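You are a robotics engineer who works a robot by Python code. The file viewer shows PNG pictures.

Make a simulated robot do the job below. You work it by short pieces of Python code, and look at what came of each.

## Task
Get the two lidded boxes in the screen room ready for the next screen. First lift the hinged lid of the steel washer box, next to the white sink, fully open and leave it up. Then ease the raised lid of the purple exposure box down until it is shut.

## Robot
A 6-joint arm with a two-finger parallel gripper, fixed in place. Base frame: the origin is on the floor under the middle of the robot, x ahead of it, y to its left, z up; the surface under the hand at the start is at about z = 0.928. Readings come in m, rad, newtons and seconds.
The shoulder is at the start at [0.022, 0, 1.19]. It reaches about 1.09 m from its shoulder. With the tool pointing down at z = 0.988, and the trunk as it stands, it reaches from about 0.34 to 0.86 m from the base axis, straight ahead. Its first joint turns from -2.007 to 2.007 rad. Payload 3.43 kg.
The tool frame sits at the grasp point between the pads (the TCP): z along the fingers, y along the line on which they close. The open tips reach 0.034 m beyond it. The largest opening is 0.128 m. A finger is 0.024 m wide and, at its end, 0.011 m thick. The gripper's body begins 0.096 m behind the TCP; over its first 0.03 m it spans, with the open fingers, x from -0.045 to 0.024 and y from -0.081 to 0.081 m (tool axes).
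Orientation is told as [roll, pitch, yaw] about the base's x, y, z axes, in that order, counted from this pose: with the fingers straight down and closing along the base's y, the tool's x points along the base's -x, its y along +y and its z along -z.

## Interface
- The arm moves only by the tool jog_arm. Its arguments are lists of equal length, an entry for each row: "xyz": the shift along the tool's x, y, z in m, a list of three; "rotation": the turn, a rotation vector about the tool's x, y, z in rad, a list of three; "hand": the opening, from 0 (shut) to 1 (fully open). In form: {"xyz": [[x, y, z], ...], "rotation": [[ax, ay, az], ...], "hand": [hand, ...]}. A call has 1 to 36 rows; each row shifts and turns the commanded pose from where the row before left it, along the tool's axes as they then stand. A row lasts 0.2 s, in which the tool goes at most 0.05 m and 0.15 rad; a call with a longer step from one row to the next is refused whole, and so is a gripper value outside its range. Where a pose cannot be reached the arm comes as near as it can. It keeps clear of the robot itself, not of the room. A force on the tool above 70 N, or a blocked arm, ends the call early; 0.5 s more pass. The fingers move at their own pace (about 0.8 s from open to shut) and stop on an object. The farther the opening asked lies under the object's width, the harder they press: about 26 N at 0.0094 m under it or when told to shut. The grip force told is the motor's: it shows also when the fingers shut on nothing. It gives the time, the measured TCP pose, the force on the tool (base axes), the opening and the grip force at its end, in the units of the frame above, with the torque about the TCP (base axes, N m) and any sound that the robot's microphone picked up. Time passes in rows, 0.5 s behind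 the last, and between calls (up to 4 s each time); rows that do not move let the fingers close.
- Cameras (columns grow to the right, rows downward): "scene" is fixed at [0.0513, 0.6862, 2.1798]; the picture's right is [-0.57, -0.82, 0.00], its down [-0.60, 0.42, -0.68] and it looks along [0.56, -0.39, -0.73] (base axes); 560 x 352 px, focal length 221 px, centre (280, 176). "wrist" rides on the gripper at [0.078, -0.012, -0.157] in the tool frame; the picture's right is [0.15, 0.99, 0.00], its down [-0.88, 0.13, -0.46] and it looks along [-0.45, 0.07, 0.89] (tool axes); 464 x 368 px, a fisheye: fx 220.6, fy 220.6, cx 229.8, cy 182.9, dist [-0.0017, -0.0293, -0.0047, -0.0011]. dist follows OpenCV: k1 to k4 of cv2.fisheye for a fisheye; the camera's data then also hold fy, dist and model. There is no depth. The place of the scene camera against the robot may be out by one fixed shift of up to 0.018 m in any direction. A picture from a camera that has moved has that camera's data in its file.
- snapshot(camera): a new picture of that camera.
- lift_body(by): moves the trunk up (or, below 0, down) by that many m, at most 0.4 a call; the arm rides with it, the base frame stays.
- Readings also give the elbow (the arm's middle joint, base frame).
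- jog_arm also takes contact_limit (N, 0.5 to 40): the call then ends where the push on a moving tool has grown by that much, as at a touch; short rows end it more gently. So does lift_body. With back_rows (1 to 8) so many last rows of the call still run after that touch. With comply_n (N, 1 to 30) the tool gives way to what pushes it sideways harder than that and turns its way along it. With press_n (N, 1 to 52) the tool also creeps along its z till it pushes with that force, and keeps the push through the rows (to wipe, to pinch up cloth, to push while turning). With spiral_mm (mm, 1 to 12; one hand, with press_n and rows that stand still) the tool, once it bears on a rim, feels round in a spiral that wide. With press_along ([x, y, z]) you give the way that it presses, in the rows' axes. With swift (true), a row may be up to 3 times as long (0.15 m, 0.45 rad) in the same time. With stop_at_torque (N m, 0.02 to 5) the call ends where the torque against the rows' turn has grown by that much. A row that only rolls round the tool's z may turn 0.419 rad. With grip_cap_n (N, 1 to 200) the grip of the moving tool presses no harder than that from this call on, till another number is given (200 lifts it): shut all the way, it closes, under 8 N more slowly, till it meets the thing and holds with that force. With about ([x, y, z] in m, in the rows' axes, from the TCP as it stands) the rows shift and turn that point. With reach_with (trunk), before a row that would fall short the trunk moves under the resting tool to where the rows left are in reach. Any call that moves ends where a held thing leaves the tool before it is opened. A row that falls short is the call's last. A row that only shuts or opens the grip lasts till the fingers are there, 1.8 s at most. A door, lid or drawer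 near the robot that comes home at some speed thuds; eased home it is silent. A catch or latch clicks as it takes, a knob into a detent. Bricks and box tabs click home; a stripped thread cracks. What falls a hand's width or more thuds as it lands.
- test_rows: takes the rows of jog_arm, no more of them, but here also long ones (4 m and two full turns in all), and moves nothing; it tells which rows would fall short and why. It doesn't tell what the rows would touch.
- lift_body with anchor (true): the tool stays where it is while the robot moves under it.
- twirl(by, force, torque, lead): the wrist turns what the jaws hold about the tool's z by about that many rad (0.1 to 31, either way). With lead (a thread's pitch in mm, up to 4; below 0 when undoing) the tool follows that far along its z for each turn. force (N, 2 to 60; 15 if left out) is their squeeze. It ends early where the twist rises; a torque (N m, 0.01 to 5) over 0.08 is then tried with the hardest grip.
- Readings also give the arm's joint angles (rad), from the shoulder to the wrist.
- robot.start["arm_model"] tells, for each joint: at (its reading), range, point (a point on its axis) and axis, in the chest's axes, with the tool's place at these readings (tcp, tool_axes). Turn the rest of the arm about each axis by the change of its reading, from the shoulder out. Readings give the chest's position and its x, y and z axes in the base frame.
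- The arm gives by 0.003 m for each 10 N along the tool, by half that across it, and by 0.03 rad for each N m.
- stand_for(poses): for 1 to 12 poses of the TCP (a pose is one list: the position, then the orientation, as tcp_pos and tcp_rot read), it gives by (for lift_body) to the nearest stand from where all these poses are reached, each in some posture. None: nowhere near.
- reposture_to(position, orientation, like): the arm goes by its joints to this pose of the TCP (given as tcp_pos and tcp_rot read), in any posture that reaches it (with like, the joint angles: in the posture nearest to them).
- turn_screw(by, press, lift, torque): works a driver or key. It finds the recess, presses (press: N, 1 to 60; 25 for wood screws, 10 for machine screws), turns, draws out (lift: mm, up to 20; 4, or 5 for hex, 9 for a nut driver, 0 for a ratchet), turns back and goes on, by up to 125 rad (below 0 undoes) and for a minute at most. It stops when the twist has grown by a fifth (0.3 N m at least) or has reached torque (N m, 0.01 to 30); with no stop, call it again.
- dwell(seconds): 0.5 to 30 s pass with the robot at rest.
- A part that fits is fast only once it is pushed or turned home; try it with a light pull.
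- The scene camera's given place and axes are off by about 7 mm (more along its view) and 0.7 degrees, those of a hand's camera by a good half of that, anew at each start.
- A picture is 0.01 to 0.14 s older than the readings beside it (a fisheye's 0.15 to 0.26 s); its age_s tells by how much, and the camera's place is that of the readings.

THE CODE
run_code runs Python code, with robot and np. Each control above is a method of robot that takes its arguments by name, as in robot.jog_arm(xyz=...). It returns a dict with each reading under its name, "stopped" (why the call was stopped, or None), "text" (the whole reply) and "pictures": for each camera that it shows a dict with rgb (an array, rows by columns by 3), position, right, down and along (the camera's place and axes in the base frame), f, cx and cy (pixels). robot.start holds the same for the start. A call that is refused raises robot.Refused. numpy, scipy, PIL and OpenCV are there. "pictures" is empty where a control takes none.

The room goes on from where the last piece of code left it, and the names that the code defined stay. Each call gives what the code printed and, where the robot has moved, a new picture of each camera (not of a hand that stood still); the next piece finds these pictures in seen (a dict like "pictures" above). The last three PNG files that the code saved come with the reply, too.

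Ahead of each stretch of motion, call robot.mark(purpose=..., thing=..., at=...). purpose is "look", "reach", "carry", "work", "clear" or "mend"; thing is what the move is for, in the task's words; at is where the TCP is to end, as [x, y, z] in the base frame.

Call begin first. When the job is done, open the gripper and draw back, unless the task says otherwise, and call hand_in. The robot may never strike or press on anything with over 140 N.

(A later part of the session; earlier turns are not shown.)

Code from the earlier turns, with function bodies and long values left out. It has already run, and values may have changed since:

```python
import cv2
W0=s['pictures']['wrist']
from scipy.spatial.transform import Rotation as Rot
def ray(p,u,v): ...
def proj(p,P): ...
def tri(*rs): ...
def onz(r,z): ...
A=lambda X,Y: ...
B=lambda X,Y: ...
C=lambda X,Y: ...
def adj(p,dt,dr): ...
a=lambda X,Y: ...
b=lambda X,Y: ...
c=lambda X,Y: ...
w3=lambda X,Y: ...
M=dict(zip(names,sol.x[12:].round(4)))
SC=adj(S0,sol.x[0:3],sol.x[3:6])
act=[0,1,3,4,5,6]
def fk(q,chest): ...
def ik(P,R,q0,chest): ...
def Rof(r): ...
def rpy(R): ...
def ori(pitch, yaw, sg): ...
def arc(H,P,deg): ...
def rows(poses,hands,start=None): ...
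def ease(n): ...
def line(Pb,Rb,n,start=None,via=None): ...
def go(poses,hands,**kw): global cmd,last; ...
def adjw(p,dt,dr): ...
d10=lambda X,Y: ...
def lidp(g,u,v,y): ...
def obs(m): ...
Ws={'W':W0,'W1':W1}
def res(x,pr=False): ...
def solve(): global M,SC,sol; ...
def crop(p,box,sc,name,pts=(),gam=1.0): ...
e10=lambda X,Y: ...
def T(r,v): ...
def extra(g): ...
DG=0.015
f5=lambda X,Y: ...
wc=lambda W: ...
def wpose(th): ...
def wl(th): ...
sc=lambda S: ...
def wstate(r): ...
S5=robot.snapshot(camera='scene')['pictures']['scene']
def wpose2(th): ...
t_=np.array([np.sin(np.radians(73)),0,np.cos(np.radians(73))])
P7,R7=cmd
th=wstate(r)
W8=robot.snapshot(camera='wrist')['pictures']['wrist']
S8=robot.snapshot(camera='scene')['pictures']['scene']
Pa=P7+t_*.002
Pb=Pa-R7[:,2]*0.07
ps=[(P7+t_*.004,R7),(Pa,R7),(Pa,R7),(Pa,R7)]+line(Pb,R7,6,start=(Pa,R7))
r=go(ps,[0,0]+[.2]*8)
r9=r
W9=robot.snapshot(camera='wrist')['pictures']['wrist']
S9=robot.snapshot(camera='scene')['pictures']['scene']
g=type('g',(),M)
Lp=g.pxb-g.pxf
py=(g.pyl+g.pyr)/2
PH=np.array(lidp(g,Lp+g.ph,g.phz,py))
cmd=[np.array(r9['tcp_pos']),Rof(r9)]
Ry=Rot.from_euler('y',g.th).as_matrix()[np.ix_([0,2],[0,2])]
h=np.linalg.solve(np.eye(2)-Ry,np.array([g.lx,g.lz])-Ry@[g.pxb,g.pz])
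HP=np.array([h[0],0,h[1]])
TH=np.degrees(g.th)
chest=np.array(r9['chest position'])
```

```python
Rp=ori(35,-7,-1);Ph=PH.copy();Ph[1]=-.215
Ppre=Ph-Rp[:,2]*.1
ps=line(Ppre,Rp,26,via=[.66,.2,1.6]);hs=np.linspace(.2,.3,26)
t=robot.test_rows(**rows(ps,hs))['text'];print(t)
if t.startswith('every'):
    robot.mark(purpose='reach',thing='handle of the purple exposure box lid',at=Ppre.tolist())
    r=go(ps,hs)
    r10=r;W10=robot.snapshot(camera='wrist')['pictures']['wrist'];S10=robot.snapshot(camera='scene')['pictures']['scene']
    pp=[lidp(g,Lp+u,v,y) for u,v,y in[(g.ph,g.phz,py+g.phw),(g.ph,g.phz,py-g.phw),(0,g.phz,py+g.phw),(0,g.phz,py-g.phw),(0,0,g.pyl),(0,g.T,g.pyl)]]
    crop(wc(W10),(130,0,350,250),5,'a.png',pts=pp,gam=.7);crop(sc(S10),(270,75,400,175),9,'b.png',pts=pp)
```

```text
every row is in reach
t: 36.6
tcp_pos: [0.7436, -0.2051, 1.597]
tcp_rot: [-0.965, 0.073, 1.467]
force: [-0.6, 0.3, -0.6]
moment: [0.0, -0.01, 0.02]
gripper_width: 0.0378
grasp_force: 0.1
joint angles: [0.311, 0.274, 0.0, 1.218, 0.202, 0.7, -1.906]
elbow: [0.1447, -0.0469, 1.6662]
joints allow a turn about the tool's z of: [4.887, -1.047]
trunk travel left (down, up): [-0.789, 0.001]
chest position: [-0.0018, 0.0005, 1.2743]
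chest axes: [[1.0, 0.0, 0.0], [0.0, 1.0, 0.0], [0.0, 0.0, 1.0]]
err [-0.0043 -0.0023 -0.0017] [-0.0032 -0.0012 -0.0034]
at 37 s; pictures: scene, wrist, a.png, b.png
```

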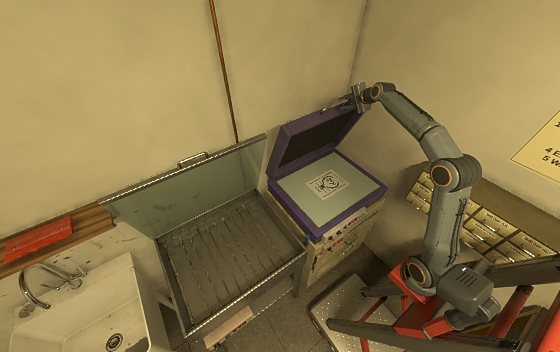

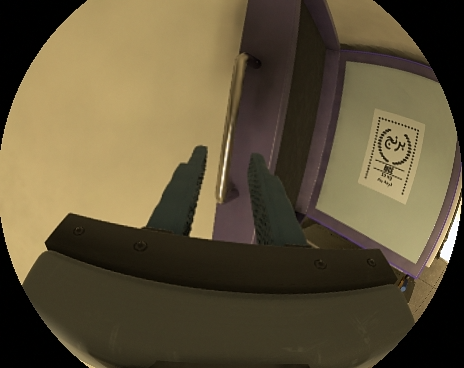

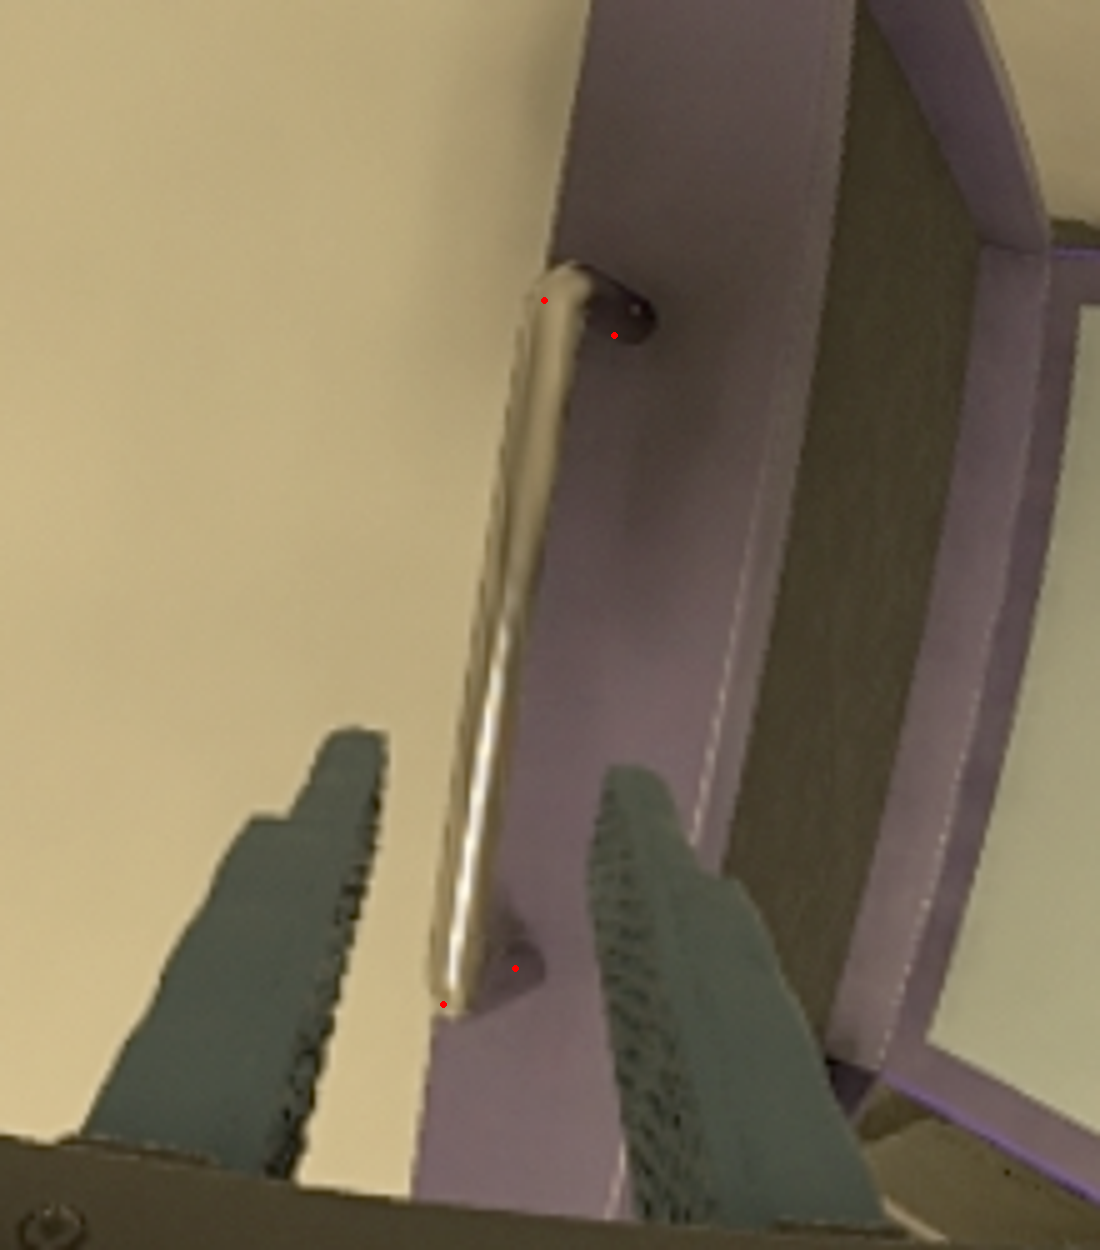

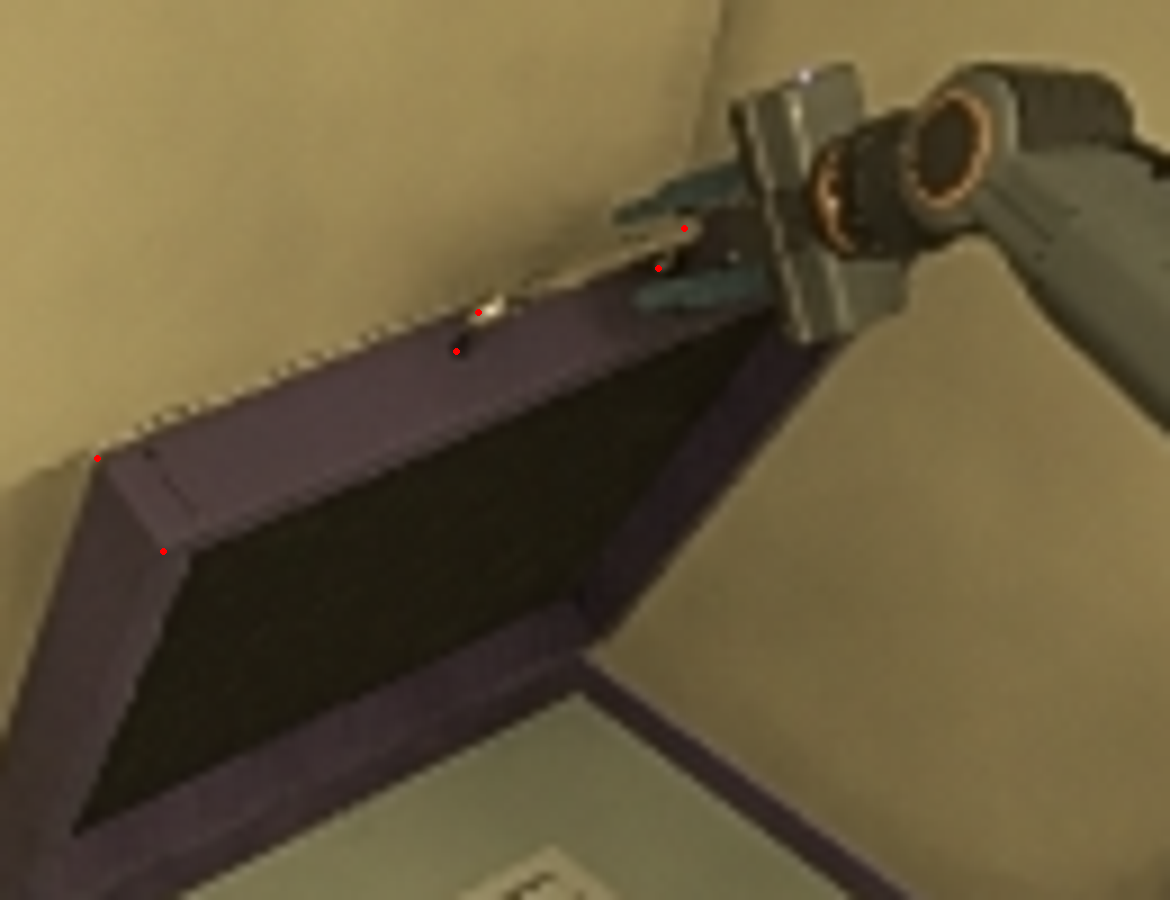

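```python
Ws['W10']=W10;extra1=extra
h5=lambda X,Y:(130+X/5,Y/5);i9=lambda X,Y:(270+X/9,75+Y/9)
def extra(g):
    Ri=Rot.from_euler('z',-g.yaw).apply;L=g.pxb-g.pxf;py=(g.pyl+g.pyr)/2
    return extra1(g)+[('W10',lidp(g,L+g.ph,g.phz,py+g.phw),h5(454,1000)),('W10',lidp(g,L+g.ph,g.phz,py-g.phw),h5(558,288)),
     ('W10',lidp(g,L,g.phz,py+g.phw),h5(522,968)),('W10',lidp(g,L,g.phz,py-g.phw),h5(628,319)),
     ('W10',[g.gxb,g.gyl,g.pz],h5(927,1043)),('W10',[g.gxb,g.gyr,g.pz],h5(1080,306)),
     ('W10',[g.gxf,g.gyl,g.pz],(416,264)),('W10',[g.pxf,g.pyl,g.pz],(420,280)),
     ('S',Ri(T(r10,[0,-.0245,.034])),i9(613,217)),('S',Ri(T(r10,[0,.0245,.034])),i9(637,298))]
solve()
g=type('g',(),M);Lp=g.pxb-g.pxf;py=(g.pyl+g.pyr)/2;Rz=Rot.from_euler('z',g.yaw)
PH=Rz.apply(lidp(g,Lp+g.ph,g.phz,py));print(PH,np.degrees(g.th),Lp)
Ry=Rot.from_euler('y',g.th).as_matrix()[np.ix_([0,2],[0,2])]
h=np.linalg.solve(np.eye(2)-Ry,np.array([g.lx,g.lz])-Ry@[g.pxb,g.pz]);print(h)
print(Rof(r10).T@(PH-r10['tcp_pos']))
pp=[Rz.apply(lidp(g,u,v,y)) for u in(0,Lp) for v in (0,g.T) for y in np.linspace(g.pyr,g.pyl,15)]+[Rz.apply([g.pxb,y,g.pz]) for y in(g.pyl,g.pyr)]
crop(wc(W10),(200,0,464,300),4,'a.png',pts=pp,gam=.7)
```

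```text
W [0.4792 0.1159 0.9292] [ 0.087  -1.1646]
S [ 1.0503 -0.5753  0.9292] [-1.2134 -0.0146]
W [0.4319 0.2203 0.9454] [ 0.1143 -1.1865]
S [0.3951 0.5283 0.9336] [ 0.2259 -1.4405]
W [0.3951 0.5283 0.9336] [-1.1626  0.0606]
W1 [0.4319 0.5283 0.9336] [-1.413   0.2359]
W1 [0.4319 0.6464 0.9336] [-0.911   0.0271]
S [ 1.0129 -0.5753  0.964 ] [ 1.1871 -0.2831]
S [0.3435 0.5649 0.9916] [-0.4755  1.1225]
W1 [0.3452 0.5534 0.9861] [-0.161   1.0939]
W1 [0.3188 0.5534 0.9369] [0.5127 1.3985]
W [ 0.6344 -0.1826  1.2984] [ 0.168  -1.9909]
W [ 0.6345 -0.0519  1.2984] [-0.5881 -2.0647]
W1 [0.3951 0.5283 0.9336] [1.9064 1.3744]
W10 [0.4792 0.1159 0.9292] [-2.6668 -0.7636]
S [ 0.7853 -0.2094  1.5978] [1.254  0.1491]
S [ 0.7572 -0.2094  1.5576] [1.0014 0.2377]
[-0.0008 -0.0147 -0.0092  0.0012 -0.0204  0.0009  0.004   0.0031  0.0059  0.004  -0.0069 -0.0001]
{'pxf': 0.4792, 'pxb': 1.0503, 'pyl': 0.1159, 'pyr': -0.5753, 'gxf': 0.5208, 'gxb': 1.0013, 'gyl': 0.0694, 'gyr': -0.5293, 'pz': 0.9292, 'wxf': 0.4319, 'wxb': 1.0451, 'wyr': 0.2203, 'wyl': 0.9543, 'wz': 0.9454, 'wzb': 0.9291, 'hx': 0.3951, 'hz': 0.9336, 'hw': 0.059, 'yaw': -0.0, 'th': 1.1791, 'T': 0.0703, 'ph': 0.035, 'phw': 0.089, 'phz': 0.0464, 'lx': 1.0129, 'lz': 0.964, 's1x': 1.1003, 's1y': 0.834, 's1z': 1.092, 's2x': 1.0984, 's2y': 0.8431, 's2z': 0.9307, 's3x': 1.1045, 's3y': 0.6291, 's3z': 1.0446, 'fx': 0.0123, 'fdy': 0.0014, 'k1x': 0.039, 'k1y': 0.0687, 'k1z': -0.1163, 'k2y': 0.2954}
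[ 0.8244 -0.2297  1.5419] 67.55745362387538 0.5710999999999999
[1.0576 0.9746]
[ 0.012  -0.0011  0.1001]
at 37 s; pictures: a.png
```

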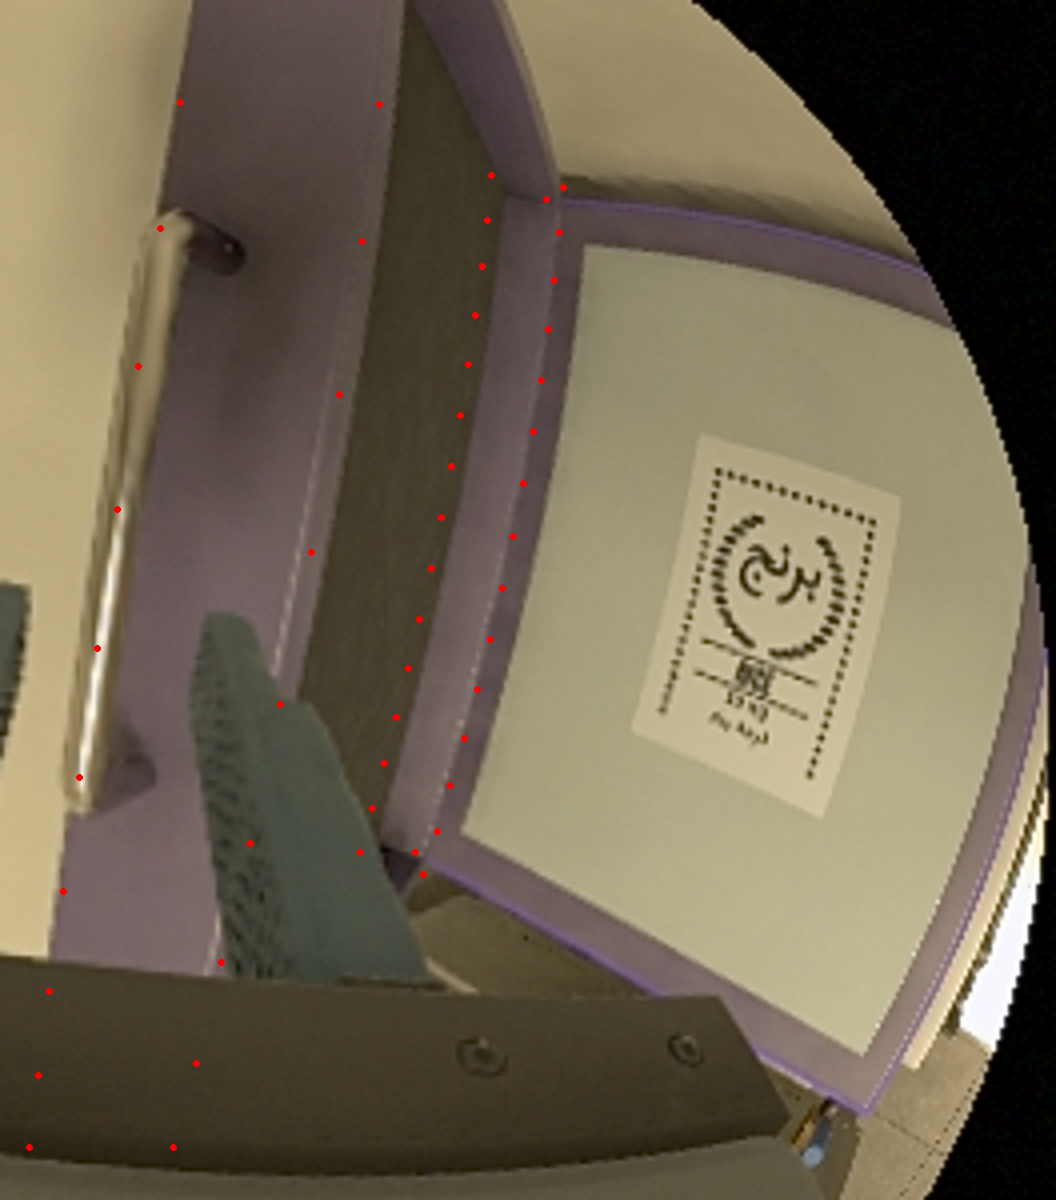

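```python
cmd=[np.array(r10['tcp_pos']),Rof(r10)]
Ph=PH.copy();Ph[1]=-.217;DG=0.015
Pg=Ph-Rp[:,2]*DG
robot.mark(purpose='reach',thing='handle of the purple exposure box lid',at=Pg.tolist())
r=go(line(Pg,Rp,7)+[(Pg,Rp)],[.27,.24,.22,.22,.22,.22,.22,0])
r11=r;W11=robot.snapshot(camera='wrist')['pictures']['wrist']
HP=np.array([1.057,0,0.971]);TH=np.degrees(g.th)
def pl(th): return [arc(HP,np.array(lidp(g,Lp+u,v,y)),th-TH) for u,v,y in[(g.ph,g.phz,py+g.phw),(g.ph,g.phz,py-g.phw),(0,g.phz,py+g.phw),(0,g.phz,py-g.phw),(0,0,g.pyl),(0,g.T,g.pyl),(0,0,g.pyr),(0,g.T,g.pyr),(-Lp,g.T,g.pyl)]]
crop(wc(W11),(130,0,350,250),5,'a.png',pts=pl(TH),gam=.7)
```

```text
t: 39.0
tcp_pos: [0.8132, -0.2122, 1.5496]
tcp_rot: [-0.955, 0.071, 1.469]
force: [-5.7, 0.1, 0.1]
moment: [0.09, 0.07, -0.03]
gripper_width: 0.0141
grasp_force: 25.8
joint angles: [0.29, 0.452, 0.0, 1.073, 0.182, 0.67, -1.878]
elbow: [0.2096, -0.0611, 1.6334]
joints allow a turn about the tool's z of: [4.887, -1.047]
trunk travel left (down, up): [-0.789, 0.001]
chest position: [-0.002, 0.0004, 1.2743]
chest axes: [[1.0, -0.0001, 0.0001], [0.0001, 1.0, 0.0], [-0.0001, 0.0, 1.0]]
err [ 0.001   0.003  -0.0008] [-0.0002  0.0085 -0.0021]
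at 39 s; pictures: scene, wrist, a.png
```

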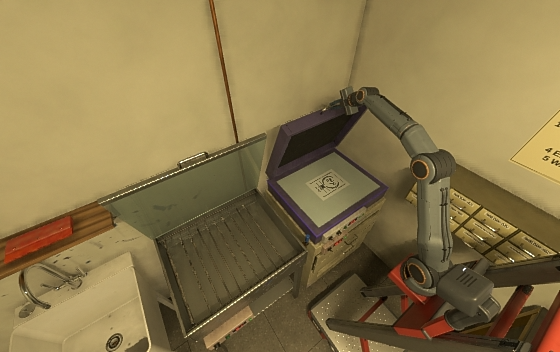

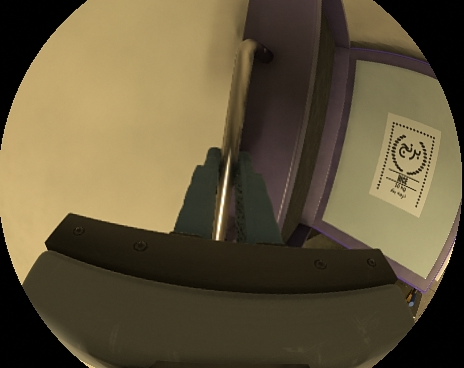

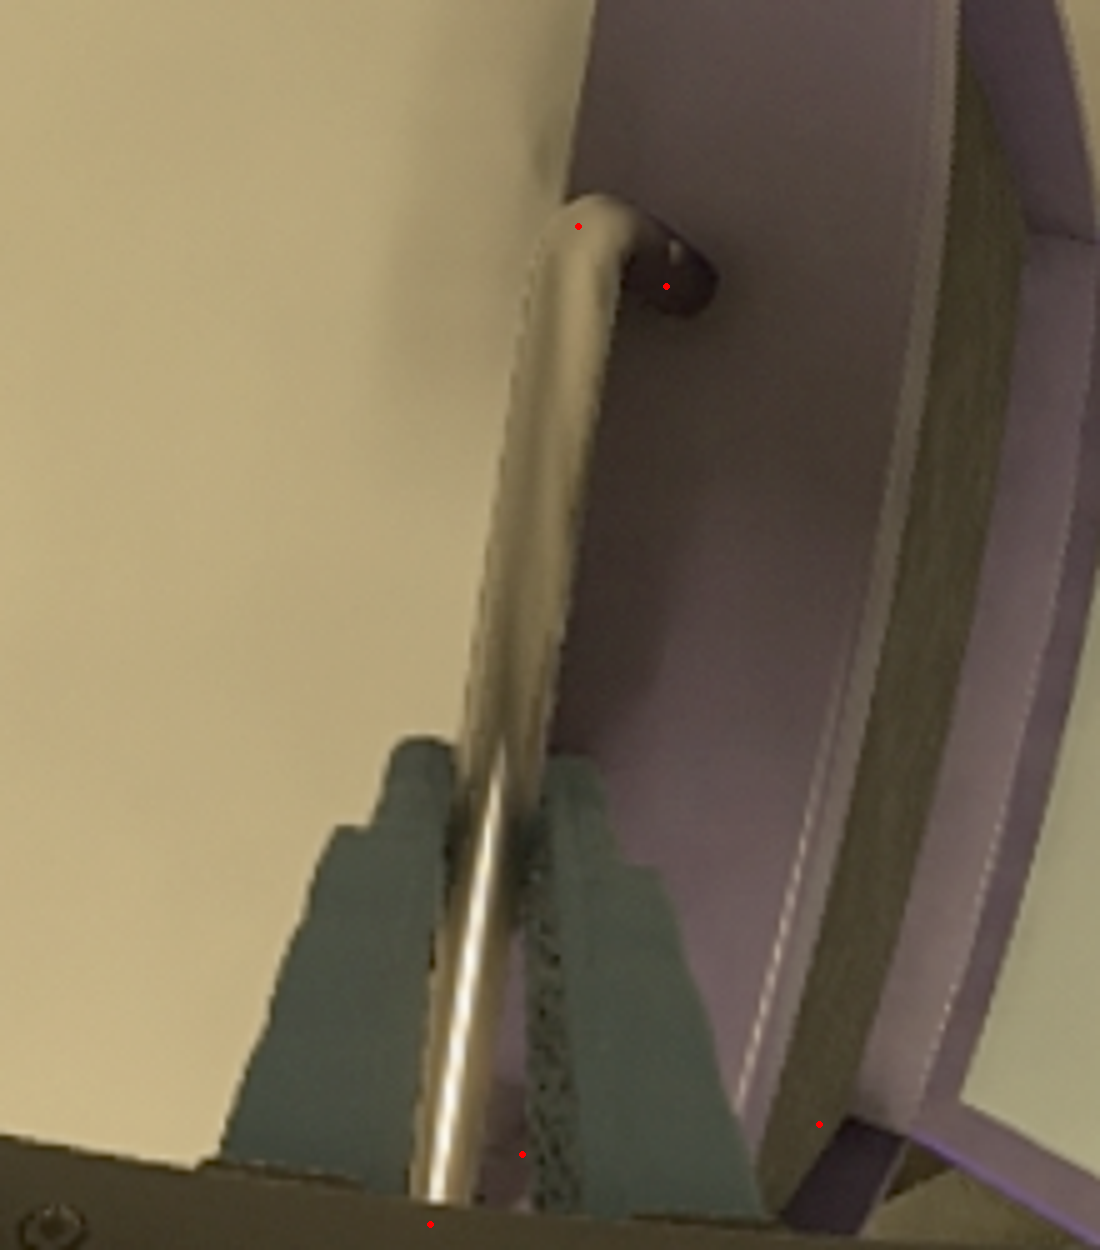

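```python
def ppose(d):
    R=ori(35+47*min(d/TH,1),-7,-1);return arc(HP,Ph,-d)-R[:,2]*DG,R
def pstate(r):
    P=T(r,[0,0,DG]);d=P-HP;th=np.arctan2(d[2],-d[0]);t=np.array([np.sin(th),0,np.cos(th)]);n=np.array([-np.cos(th),0,np.sin(th)])
    print('bar',P,'angle',np.degrees(th),'R',np.hypot(d[0],d[2]),'Ft',t@r['force'],'Fr',n@r['force']);return np.degrees(th)
pstate(r11)
t=robot.test_rows(**rows([ppose(d) for d in np.linspace(2,69,34)],0))['text'];print(t)
if t.startswith('every'):
    robot.mark(purpose='work',thing='raised lid of the purple exposure box',at=ppose(TH)[0].tolist())
    r=go([ppose(d) for d in 22*ease(13)],0)
    r12=r;th=pstate(r);W12=robot.snapshot(camera='wrist')['pictures']['wrist'];S12=robot.snapshot(camera='scene')['pictures']['scene']
    crop(wc(W12),(130,0,350,250),5,'a.png',pts=pl(th),gam=.7);crop(sc(S12),(250,75,430,275),6,'b.png',pts=pl(th))
```

```text
bar [ 0.8253 -0.2141  1.541 ] angle 67.87883267167965 R 0.6152462338386503 Ft -5.242763927055341 Fr 2.2390682002045534
every row is in reach
t: 42.1
tcp_pos: [0.6209, -0.2137, 1.4313]
tcp_rot: [-0.704, 0.091, 1.495]
force: [5.0, 2.7, 2.4]
moment: [0.04, -0.19, 0.05]
gripper_width: 0.0141
grasp_force: 26.5
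joint angles: [0.377, 0.094, 0.0, 1.735, 0.215, 0.623, -2.035]
elbow: [0.072, -0.03, 1.6865]
joints allow a turn about the tool's z of: [5.061, -0.873]
trunk travel left (down, up): [-0.789, 0.001]
chest position: [-0.0015, 0.0006, 1.2743]
chest axes: [[1.0, 0.0001, -0.0002], [-0.0001, 1.0, -0.0001], [0.0002, 0.0001, 1.0]]
err [0.0029 0.0015 0.0066] [ 0.0023 -0.0077  0.0032]
bar [ 0.6305 -0.2155  1.4199] angle 46.466806404035005 R 0.6192118854532105 Ft 5.277936570509819 Fr -1.7039323806052427
at 42 s; pictures: scene, wrist, a.png, b.png
```

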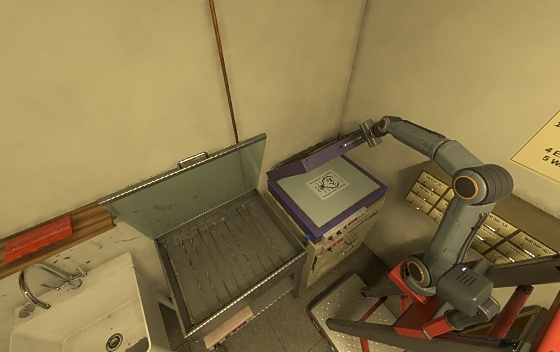

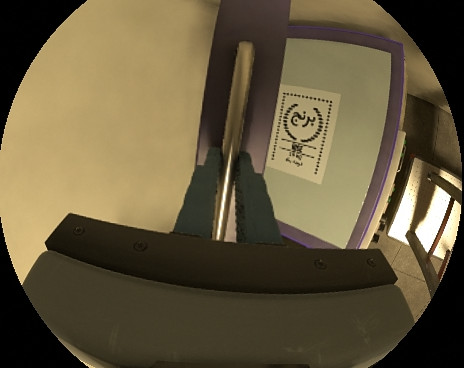

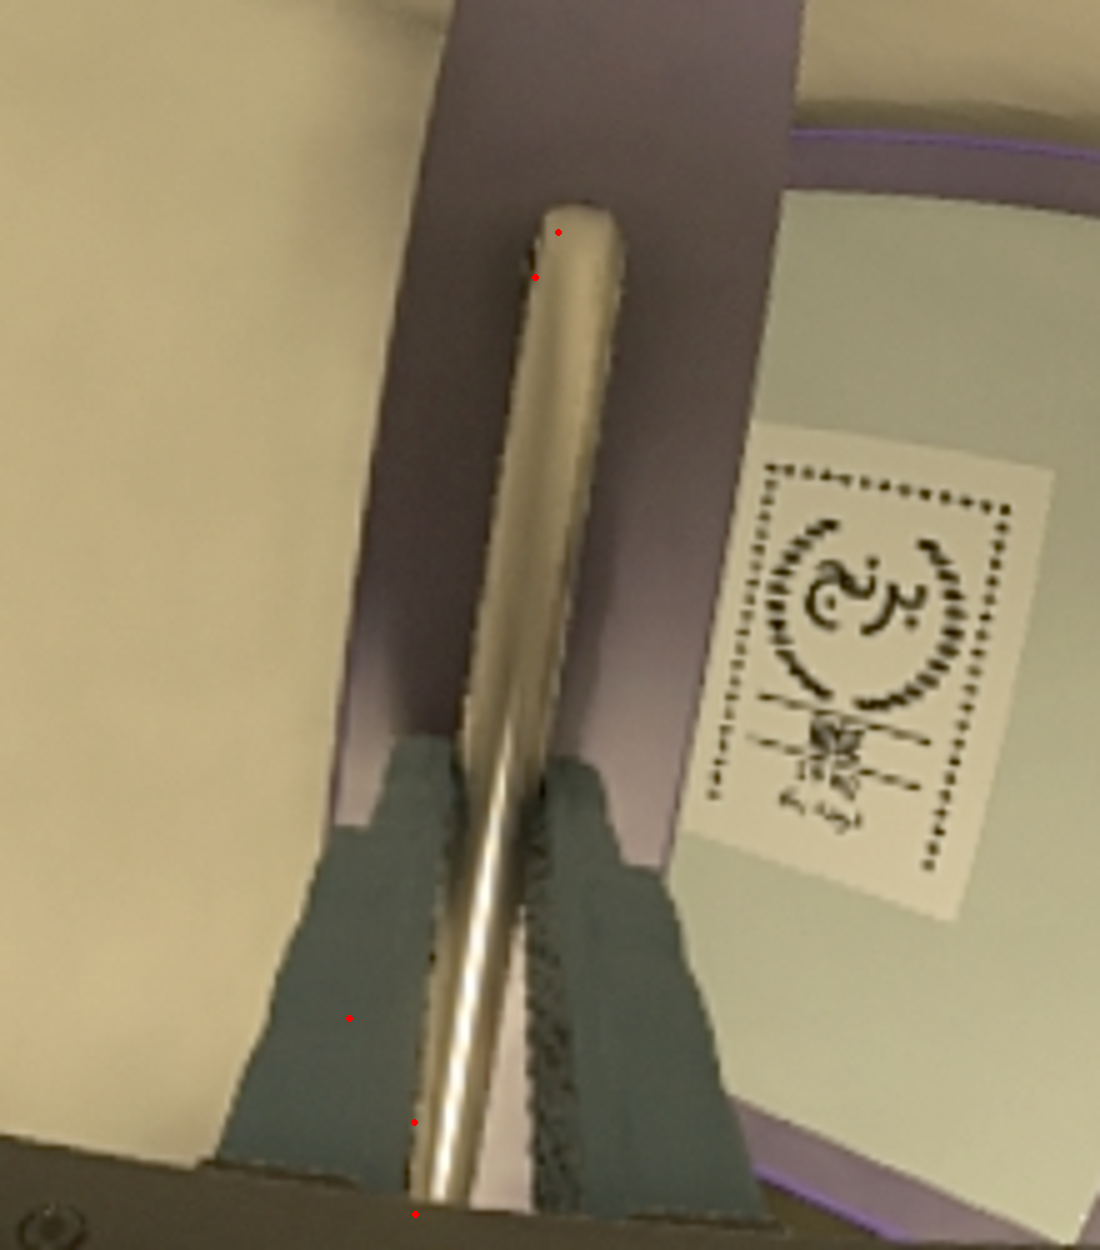

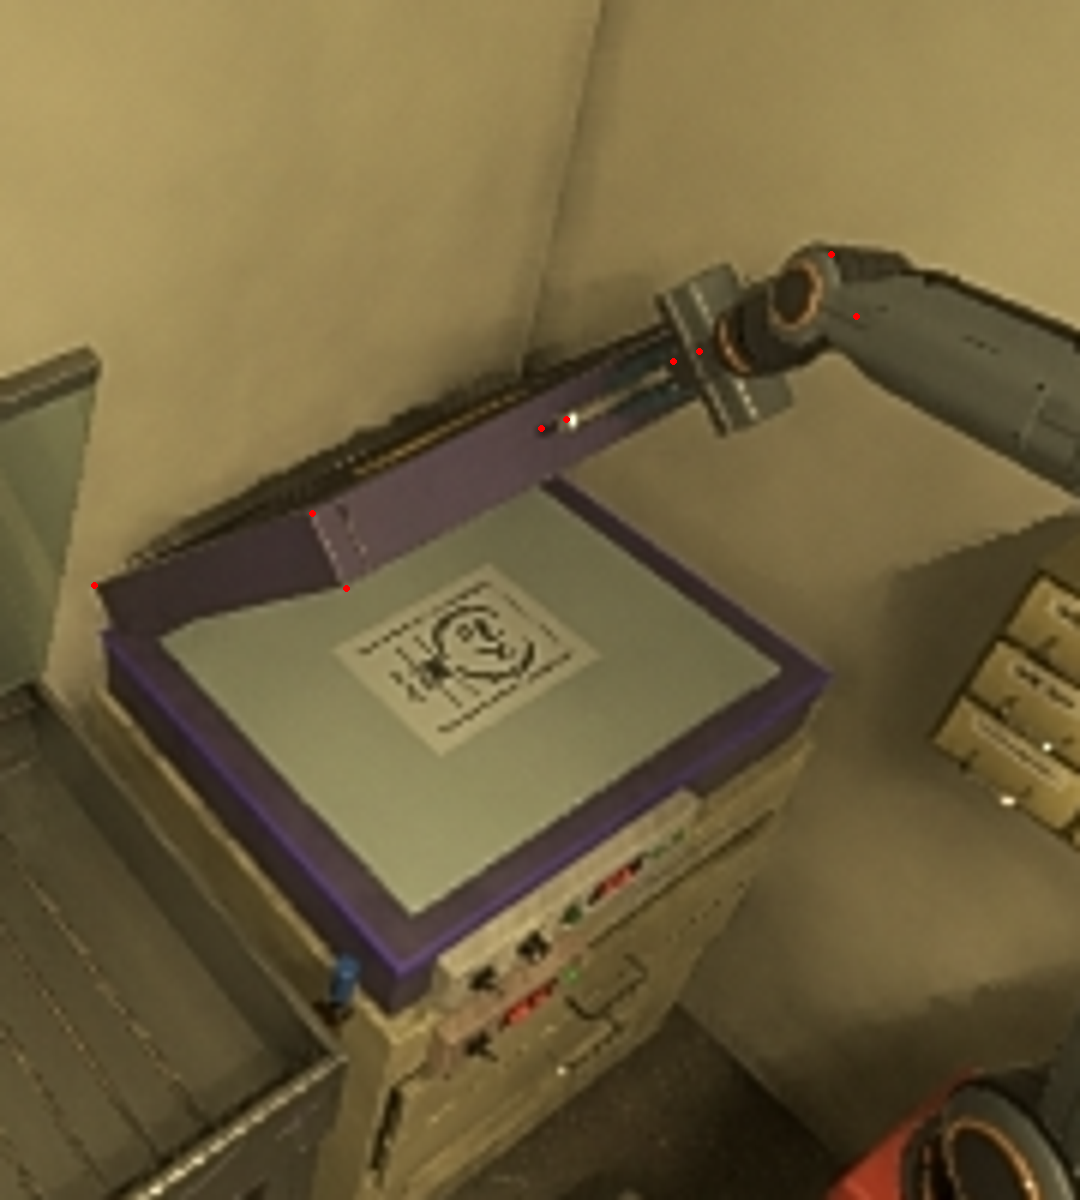

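```python
print('panel corner',tri(ray(SC,*b(455,985)),ray(wc(W0),*w3(928,153))))
r=go([ppose(d) for d in 22+28*ease(15)],0)
r13=r;th=pstate(r);W13=robot.snapshot(camera='wrist')['pictures']['wrist'];S13=robot.snapshot(camera='scene')['pictures']['scene']
crop(wc(W13),(130,0,350,250),5,'a.png',pts=pl(th),gam=.7);crop(sc(S13),(250,75,430,275),6,'b.png',pts=pl(th))
```

```text
panel corner (array([0.4489, 0.0686, 0.8901]), [0.0013, 0.0013])
t: 45.5
tcp_pos: [0.4667, -0.2119, 1.1807]
tcp_rot: [-0.364, 0.118, 1.532]
force: [0.9, -2.7, 3.6]
moment: [-0.06, -0.14, -0.01]
gripper_width: 0.0141
grasp_force: 26.4
joint angles: [0.447, 0.138, 0.0, 2.231, 0.106, 0.396, -2.091]
elbow: [0.0863, -0.0426, 1.6843]
joints allow a turn about the tool's z of: [5.061, -0.873]
trunk travel left (down, up): [-0.789, 0.001]
chest position: [-0.0018, 0.0004, 1.2743]
chest axes: [[1.0, 0.0002, 0.0], [-0.0002, 1.0, 0.0001], [0.0, -0.0001, 1.0]]
err [0.0017 0.0033 0.0069] [-0.0037 -0.0085  0.0046]
bar [ 0.472  -0.2138  1.1668] angle 18.502880720089077 R 0.6169176930874933 Ft 3.6995248242547656 Fr 0.28899147863344804
at 46 s; pictures: scene, wrist, a.png, b.png
```

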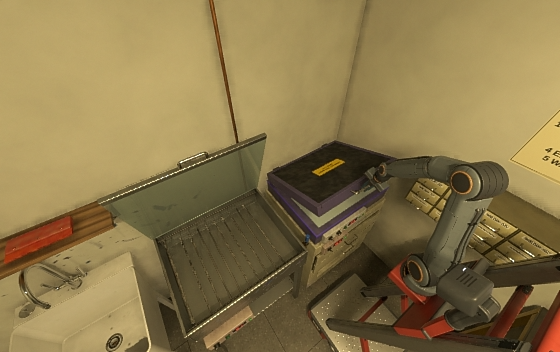

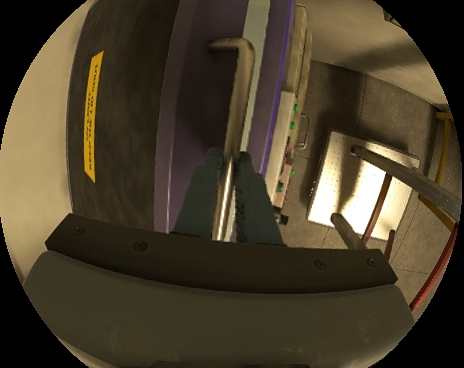

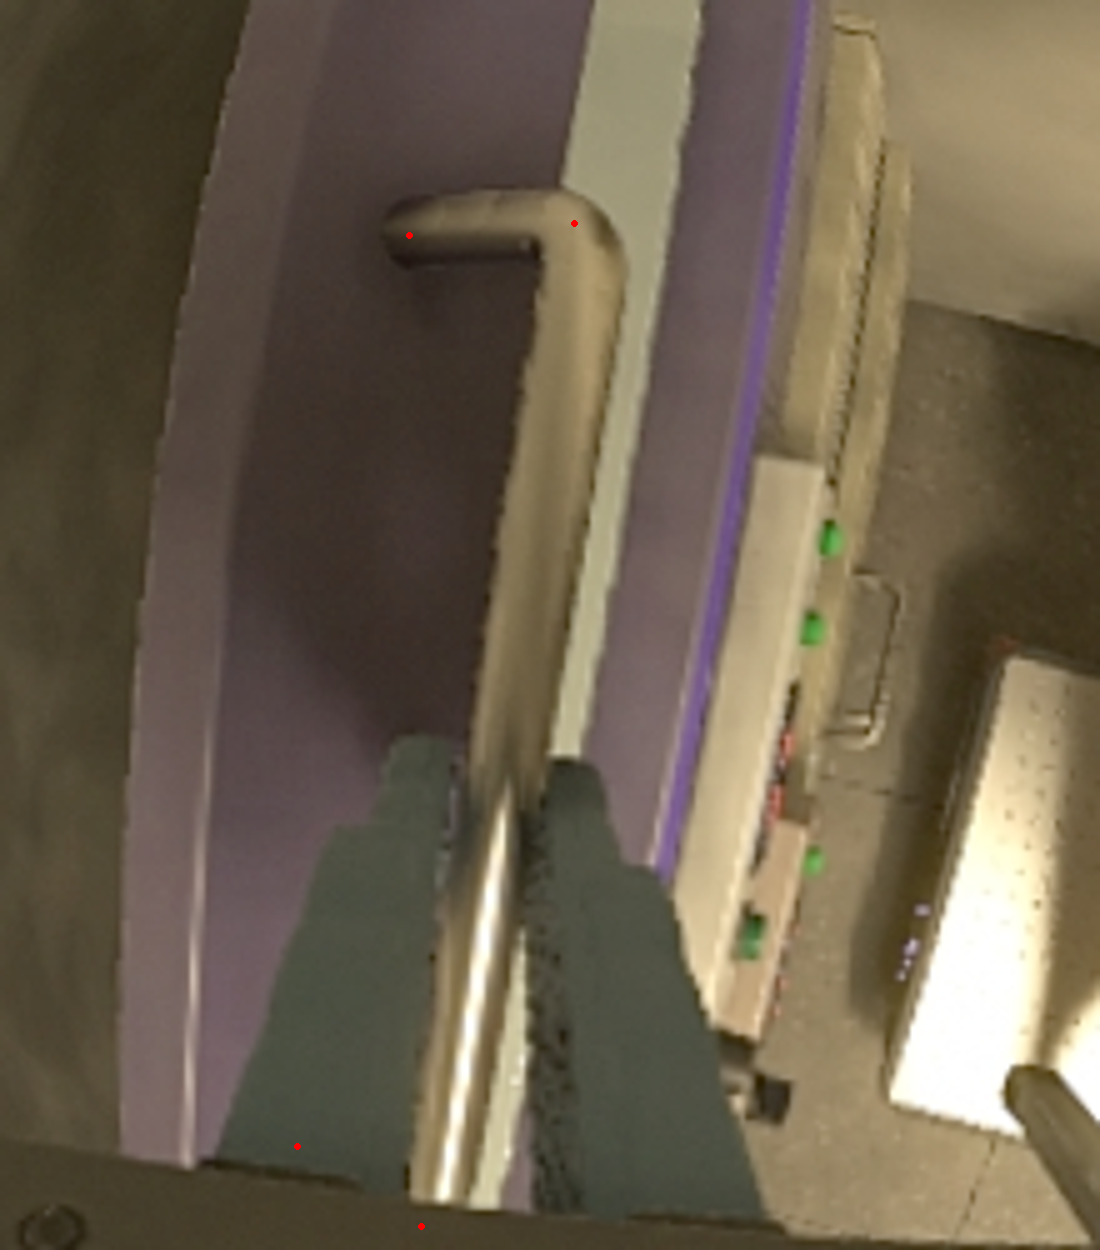

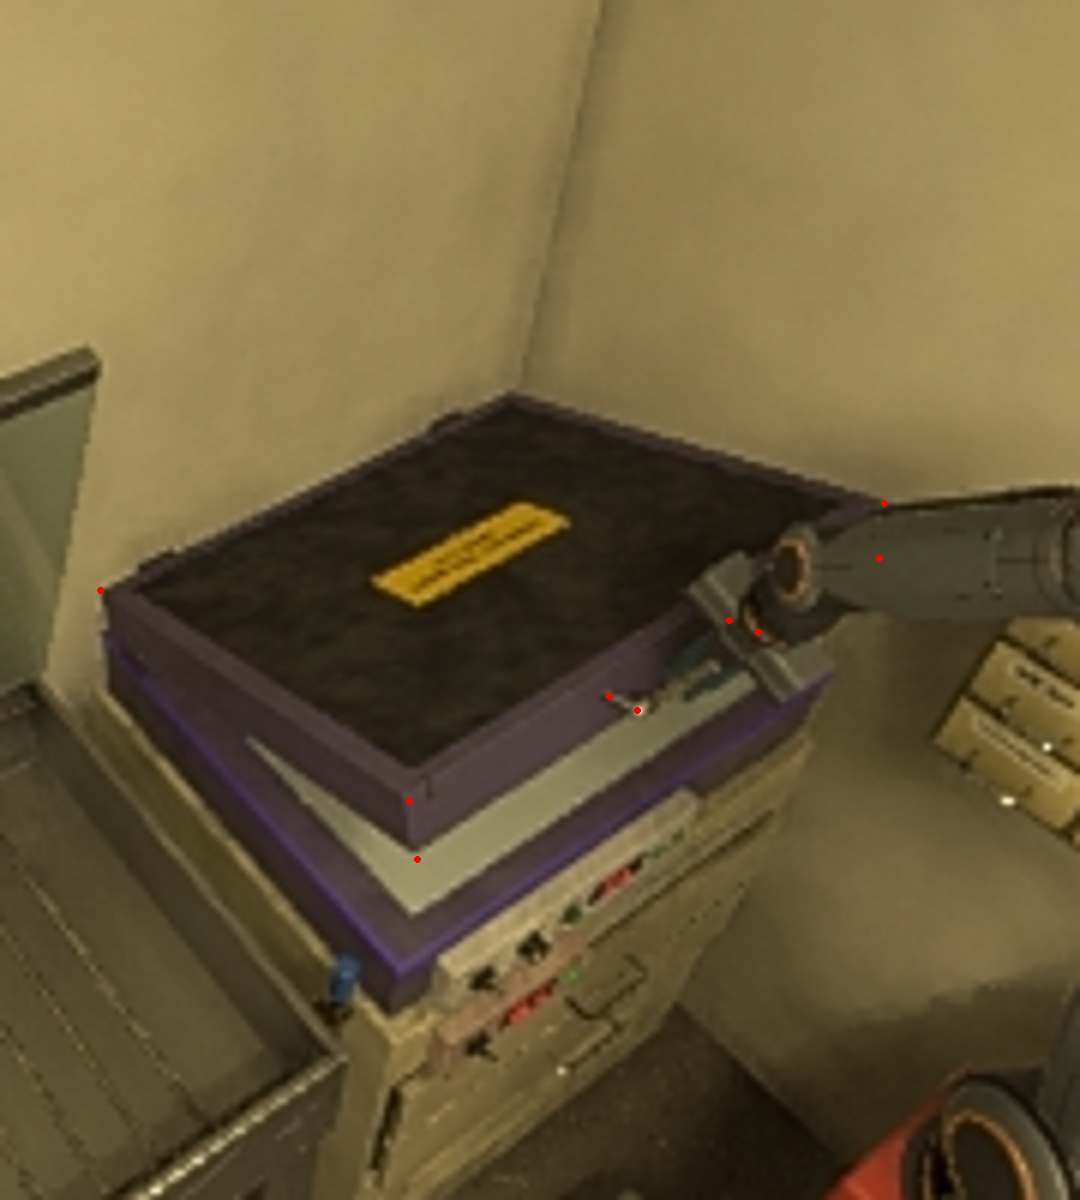

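```python
r=go([ppose(d) for d in 50+13.5*ease(10)],0);pstate(r)
if not r['stopped'] and np.linalg.norm(r['force'])<14:
    r=go([ppose(d) for d in np.arange(63.9,70.4,.4)],0,contact_limit=12)
r14=r;th=pstate(r);W14=robot.snapshot(camera='wrist')['pictures']['wrist'];S14=robot.snapshot(camera='scene')['pictures']['scene']
crop(wc(W14),(130,0,350,250),5,'a.png',pts=pl(th),gam=.7);crop(sc(S14),(255,130,405,260),8,'b.png',gam=.7)
```

```text
t: 47.9
tcp_pos: [0.4396, -0.2126, 1.0348]
tcp_rot: [-0.195, 0.117, 1.554]
force: [2.5, 1.4, 2.2]
moment: [0.0, -0.15, 0.03]
gripper_width: 0.0141
grasp_force: 25.9
joint angles: [0.436, 0.433, 0.0, 2.257, -0.113, 0.229, -1.895]
elbow: [0.1911, -0.0922, 1.6391]
joints allow a turn about the tool's z of: [4.887, -1.047]
trunk travel left (down, up): [-0.789, 0.001]
chest position: [-0.0018, 0.0005, 1.2743]
chest axes: [[1.0, -0.0002, 0.0], [0.0002, 1.0, 0.0], [0.0, 0.0, 1.0]]
err [0.0001 0.0026 0.0026] [ 0.0029 -0.0047  0.0068]
bar [ 0.4425 -0.2144  1.0202] angle 4.57605860295573 R 0.6164879402720319 Ft 2.3924430844640505 Fr -2.316509462013946
t: 51.7
tcp_pos: [0.4376, -0.2147, 0.9783]
tcp_rot: [-0.14, 0.12, 1.56]
force: [-1.2, -0.9, 0.6]
moment: [0.06, 0.02, 0.09]
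gripper_width: 0.0141
grasp_force: 25.8
joint angles: [0.424, 0.572, 0.0, 2.218, -0.302, 0.18, -1.7]
elbow: [0.2381, -0.1068, 1.6056]
joints allow a turn about the tool's z of: [4.712, -1.222]
trunk travel left (down, up): [-0.789, 0.001]
chest position: [-0.0018, 0.0004, 1.2743]
chest axes: [[1.0, 0.0001, 0.0001], [-0.0001, 1.0, 0.0], [-0.0001, 0.0, 1.0]]
stopped in row 16: the force on the tool changed by as much as was asked; the commanded pose now lies on the row's line, as far along as the tool got
STOPPED stopped in row 16: the force on the tool changed by as much as was asked; the commanded pose now lies on the row's line, as far along as the tool got
err [-0.0014  0.0005  0.0191] [0.001  0.0006 0.0062]
bar [ 0.4397 -0.2165  0.9636] angle -0.6910901351191578 R 0.6173710811787728 Ft 0.6144301614144873 Fr 1.1926758053822366
at 52 s; pictures: scene, wrist, a.png, b.png
```

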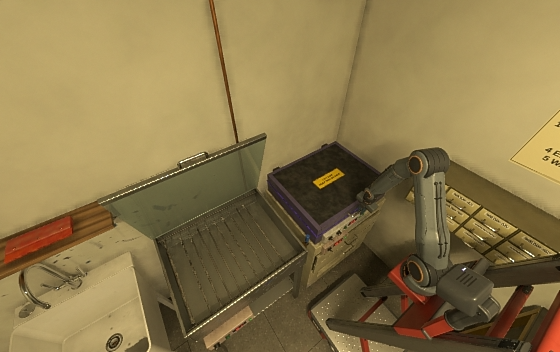

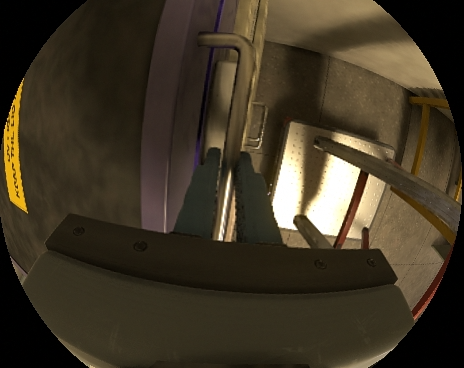

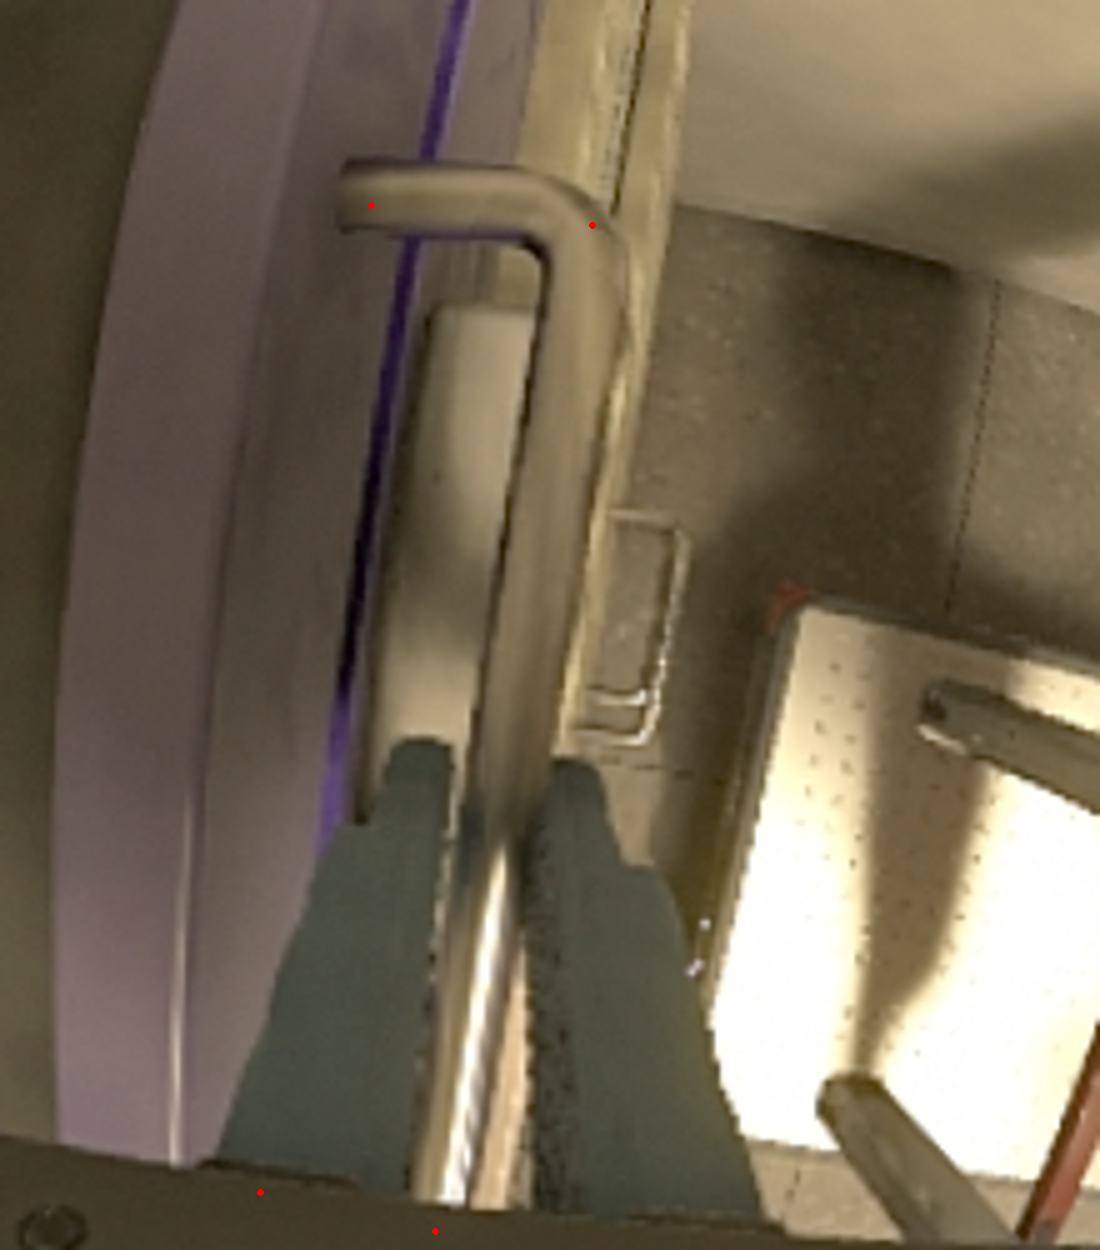

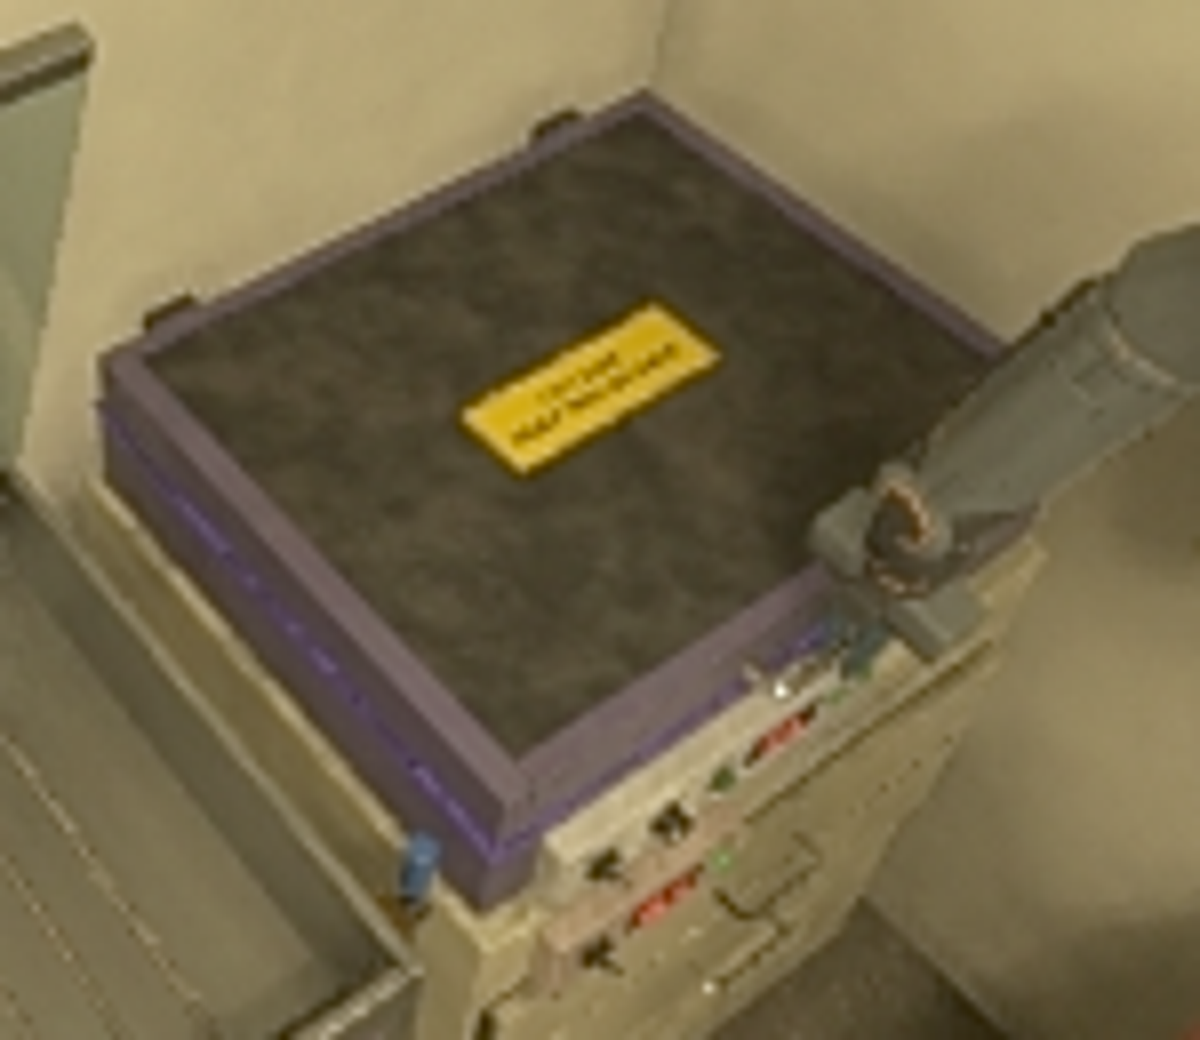

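```python
Pc,Rc=cmd;Pe=Pc-Rc[:,2]*0.17
robot.mark(purpose='clear',thing='lid of the purple exposure box',at=Pe.tolist())
ps=[(Pc,Rc)]+line(Pe,Rc,10)
r=go(ps,[.2]*7+[.6,1,1,1])
W15=robot.snapshot(camera='wrist')['pictures']['wrist'];S15=robot.snapshot(camera='scene')['pictures']['scene']
crop(W15,(0,0,464,368),3,'a.png',gam=.7);crop(sc(S15),(80,100,420,352),4,'b.png',gam=.8)
gr=lambda S,bx:cv2.cvtColor(S['rgb'],cv2.COLOR_RGB2GRAY)[bx[1]:bx[3],bx[0]:bx[2]].astype(np.float32)
for bx in[(90,170,160,220),(250,120,276,146)]:
    print('washer lid shift px since the stop',cv2.phaseCorrelate(gr(S8,bx),gr(S15,bx)),np.abs(gr(S8,bx)-gr(S15,bx)).mean(),'vs 1 deg lower',np.abs(gr(S5,bx)-gr(S15,bx)).mean())
```

```text
t: 54.7
tcp_pos: [0.4147, -0.1934, 1.1438]
tcp_rot: [-0.142, 0.121, 1.558]
force: [0.4, -1.0, -0.3]
moment: [0.01, 0.0, 0.04]
gripper_width: 0.128
grasp_force: 0.0
joint angles: [0.403, 0.166, 0.0, 2.262, -0.11, 0.539, -1.88]
elbow: [0.0994, -0.0449, 1.6809]
joints allow a turn about the tool's z of: [4.887, -1.047]
trunk travel left (down, up): [-0.789, 0.001]
chest position: [-0.0017, 0.0004, 1.2743]
chest axes: [[1.0, 0.0, 0.0], [0.0, 1.0, 0.0001], [0.0, -0.0001, 1.0]]
err [ 0.0006  0.0009 -0.0016] [-0.001  -0.002  -0.0018]
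washer lid shift px since the stop ((0.07138979341583962, -0.06311988162383031), 0.9759397531880273) 1.1022857 vs 1 deg lower 9.622
washer lid shift px since the stop ((0.514673706840993, 0.1407321596962472), 0.6662454703217181) 15.930473 vs 1 deg lower 21.261835
at 55 s; pictures: scene, wrist, a.png, b.png
```

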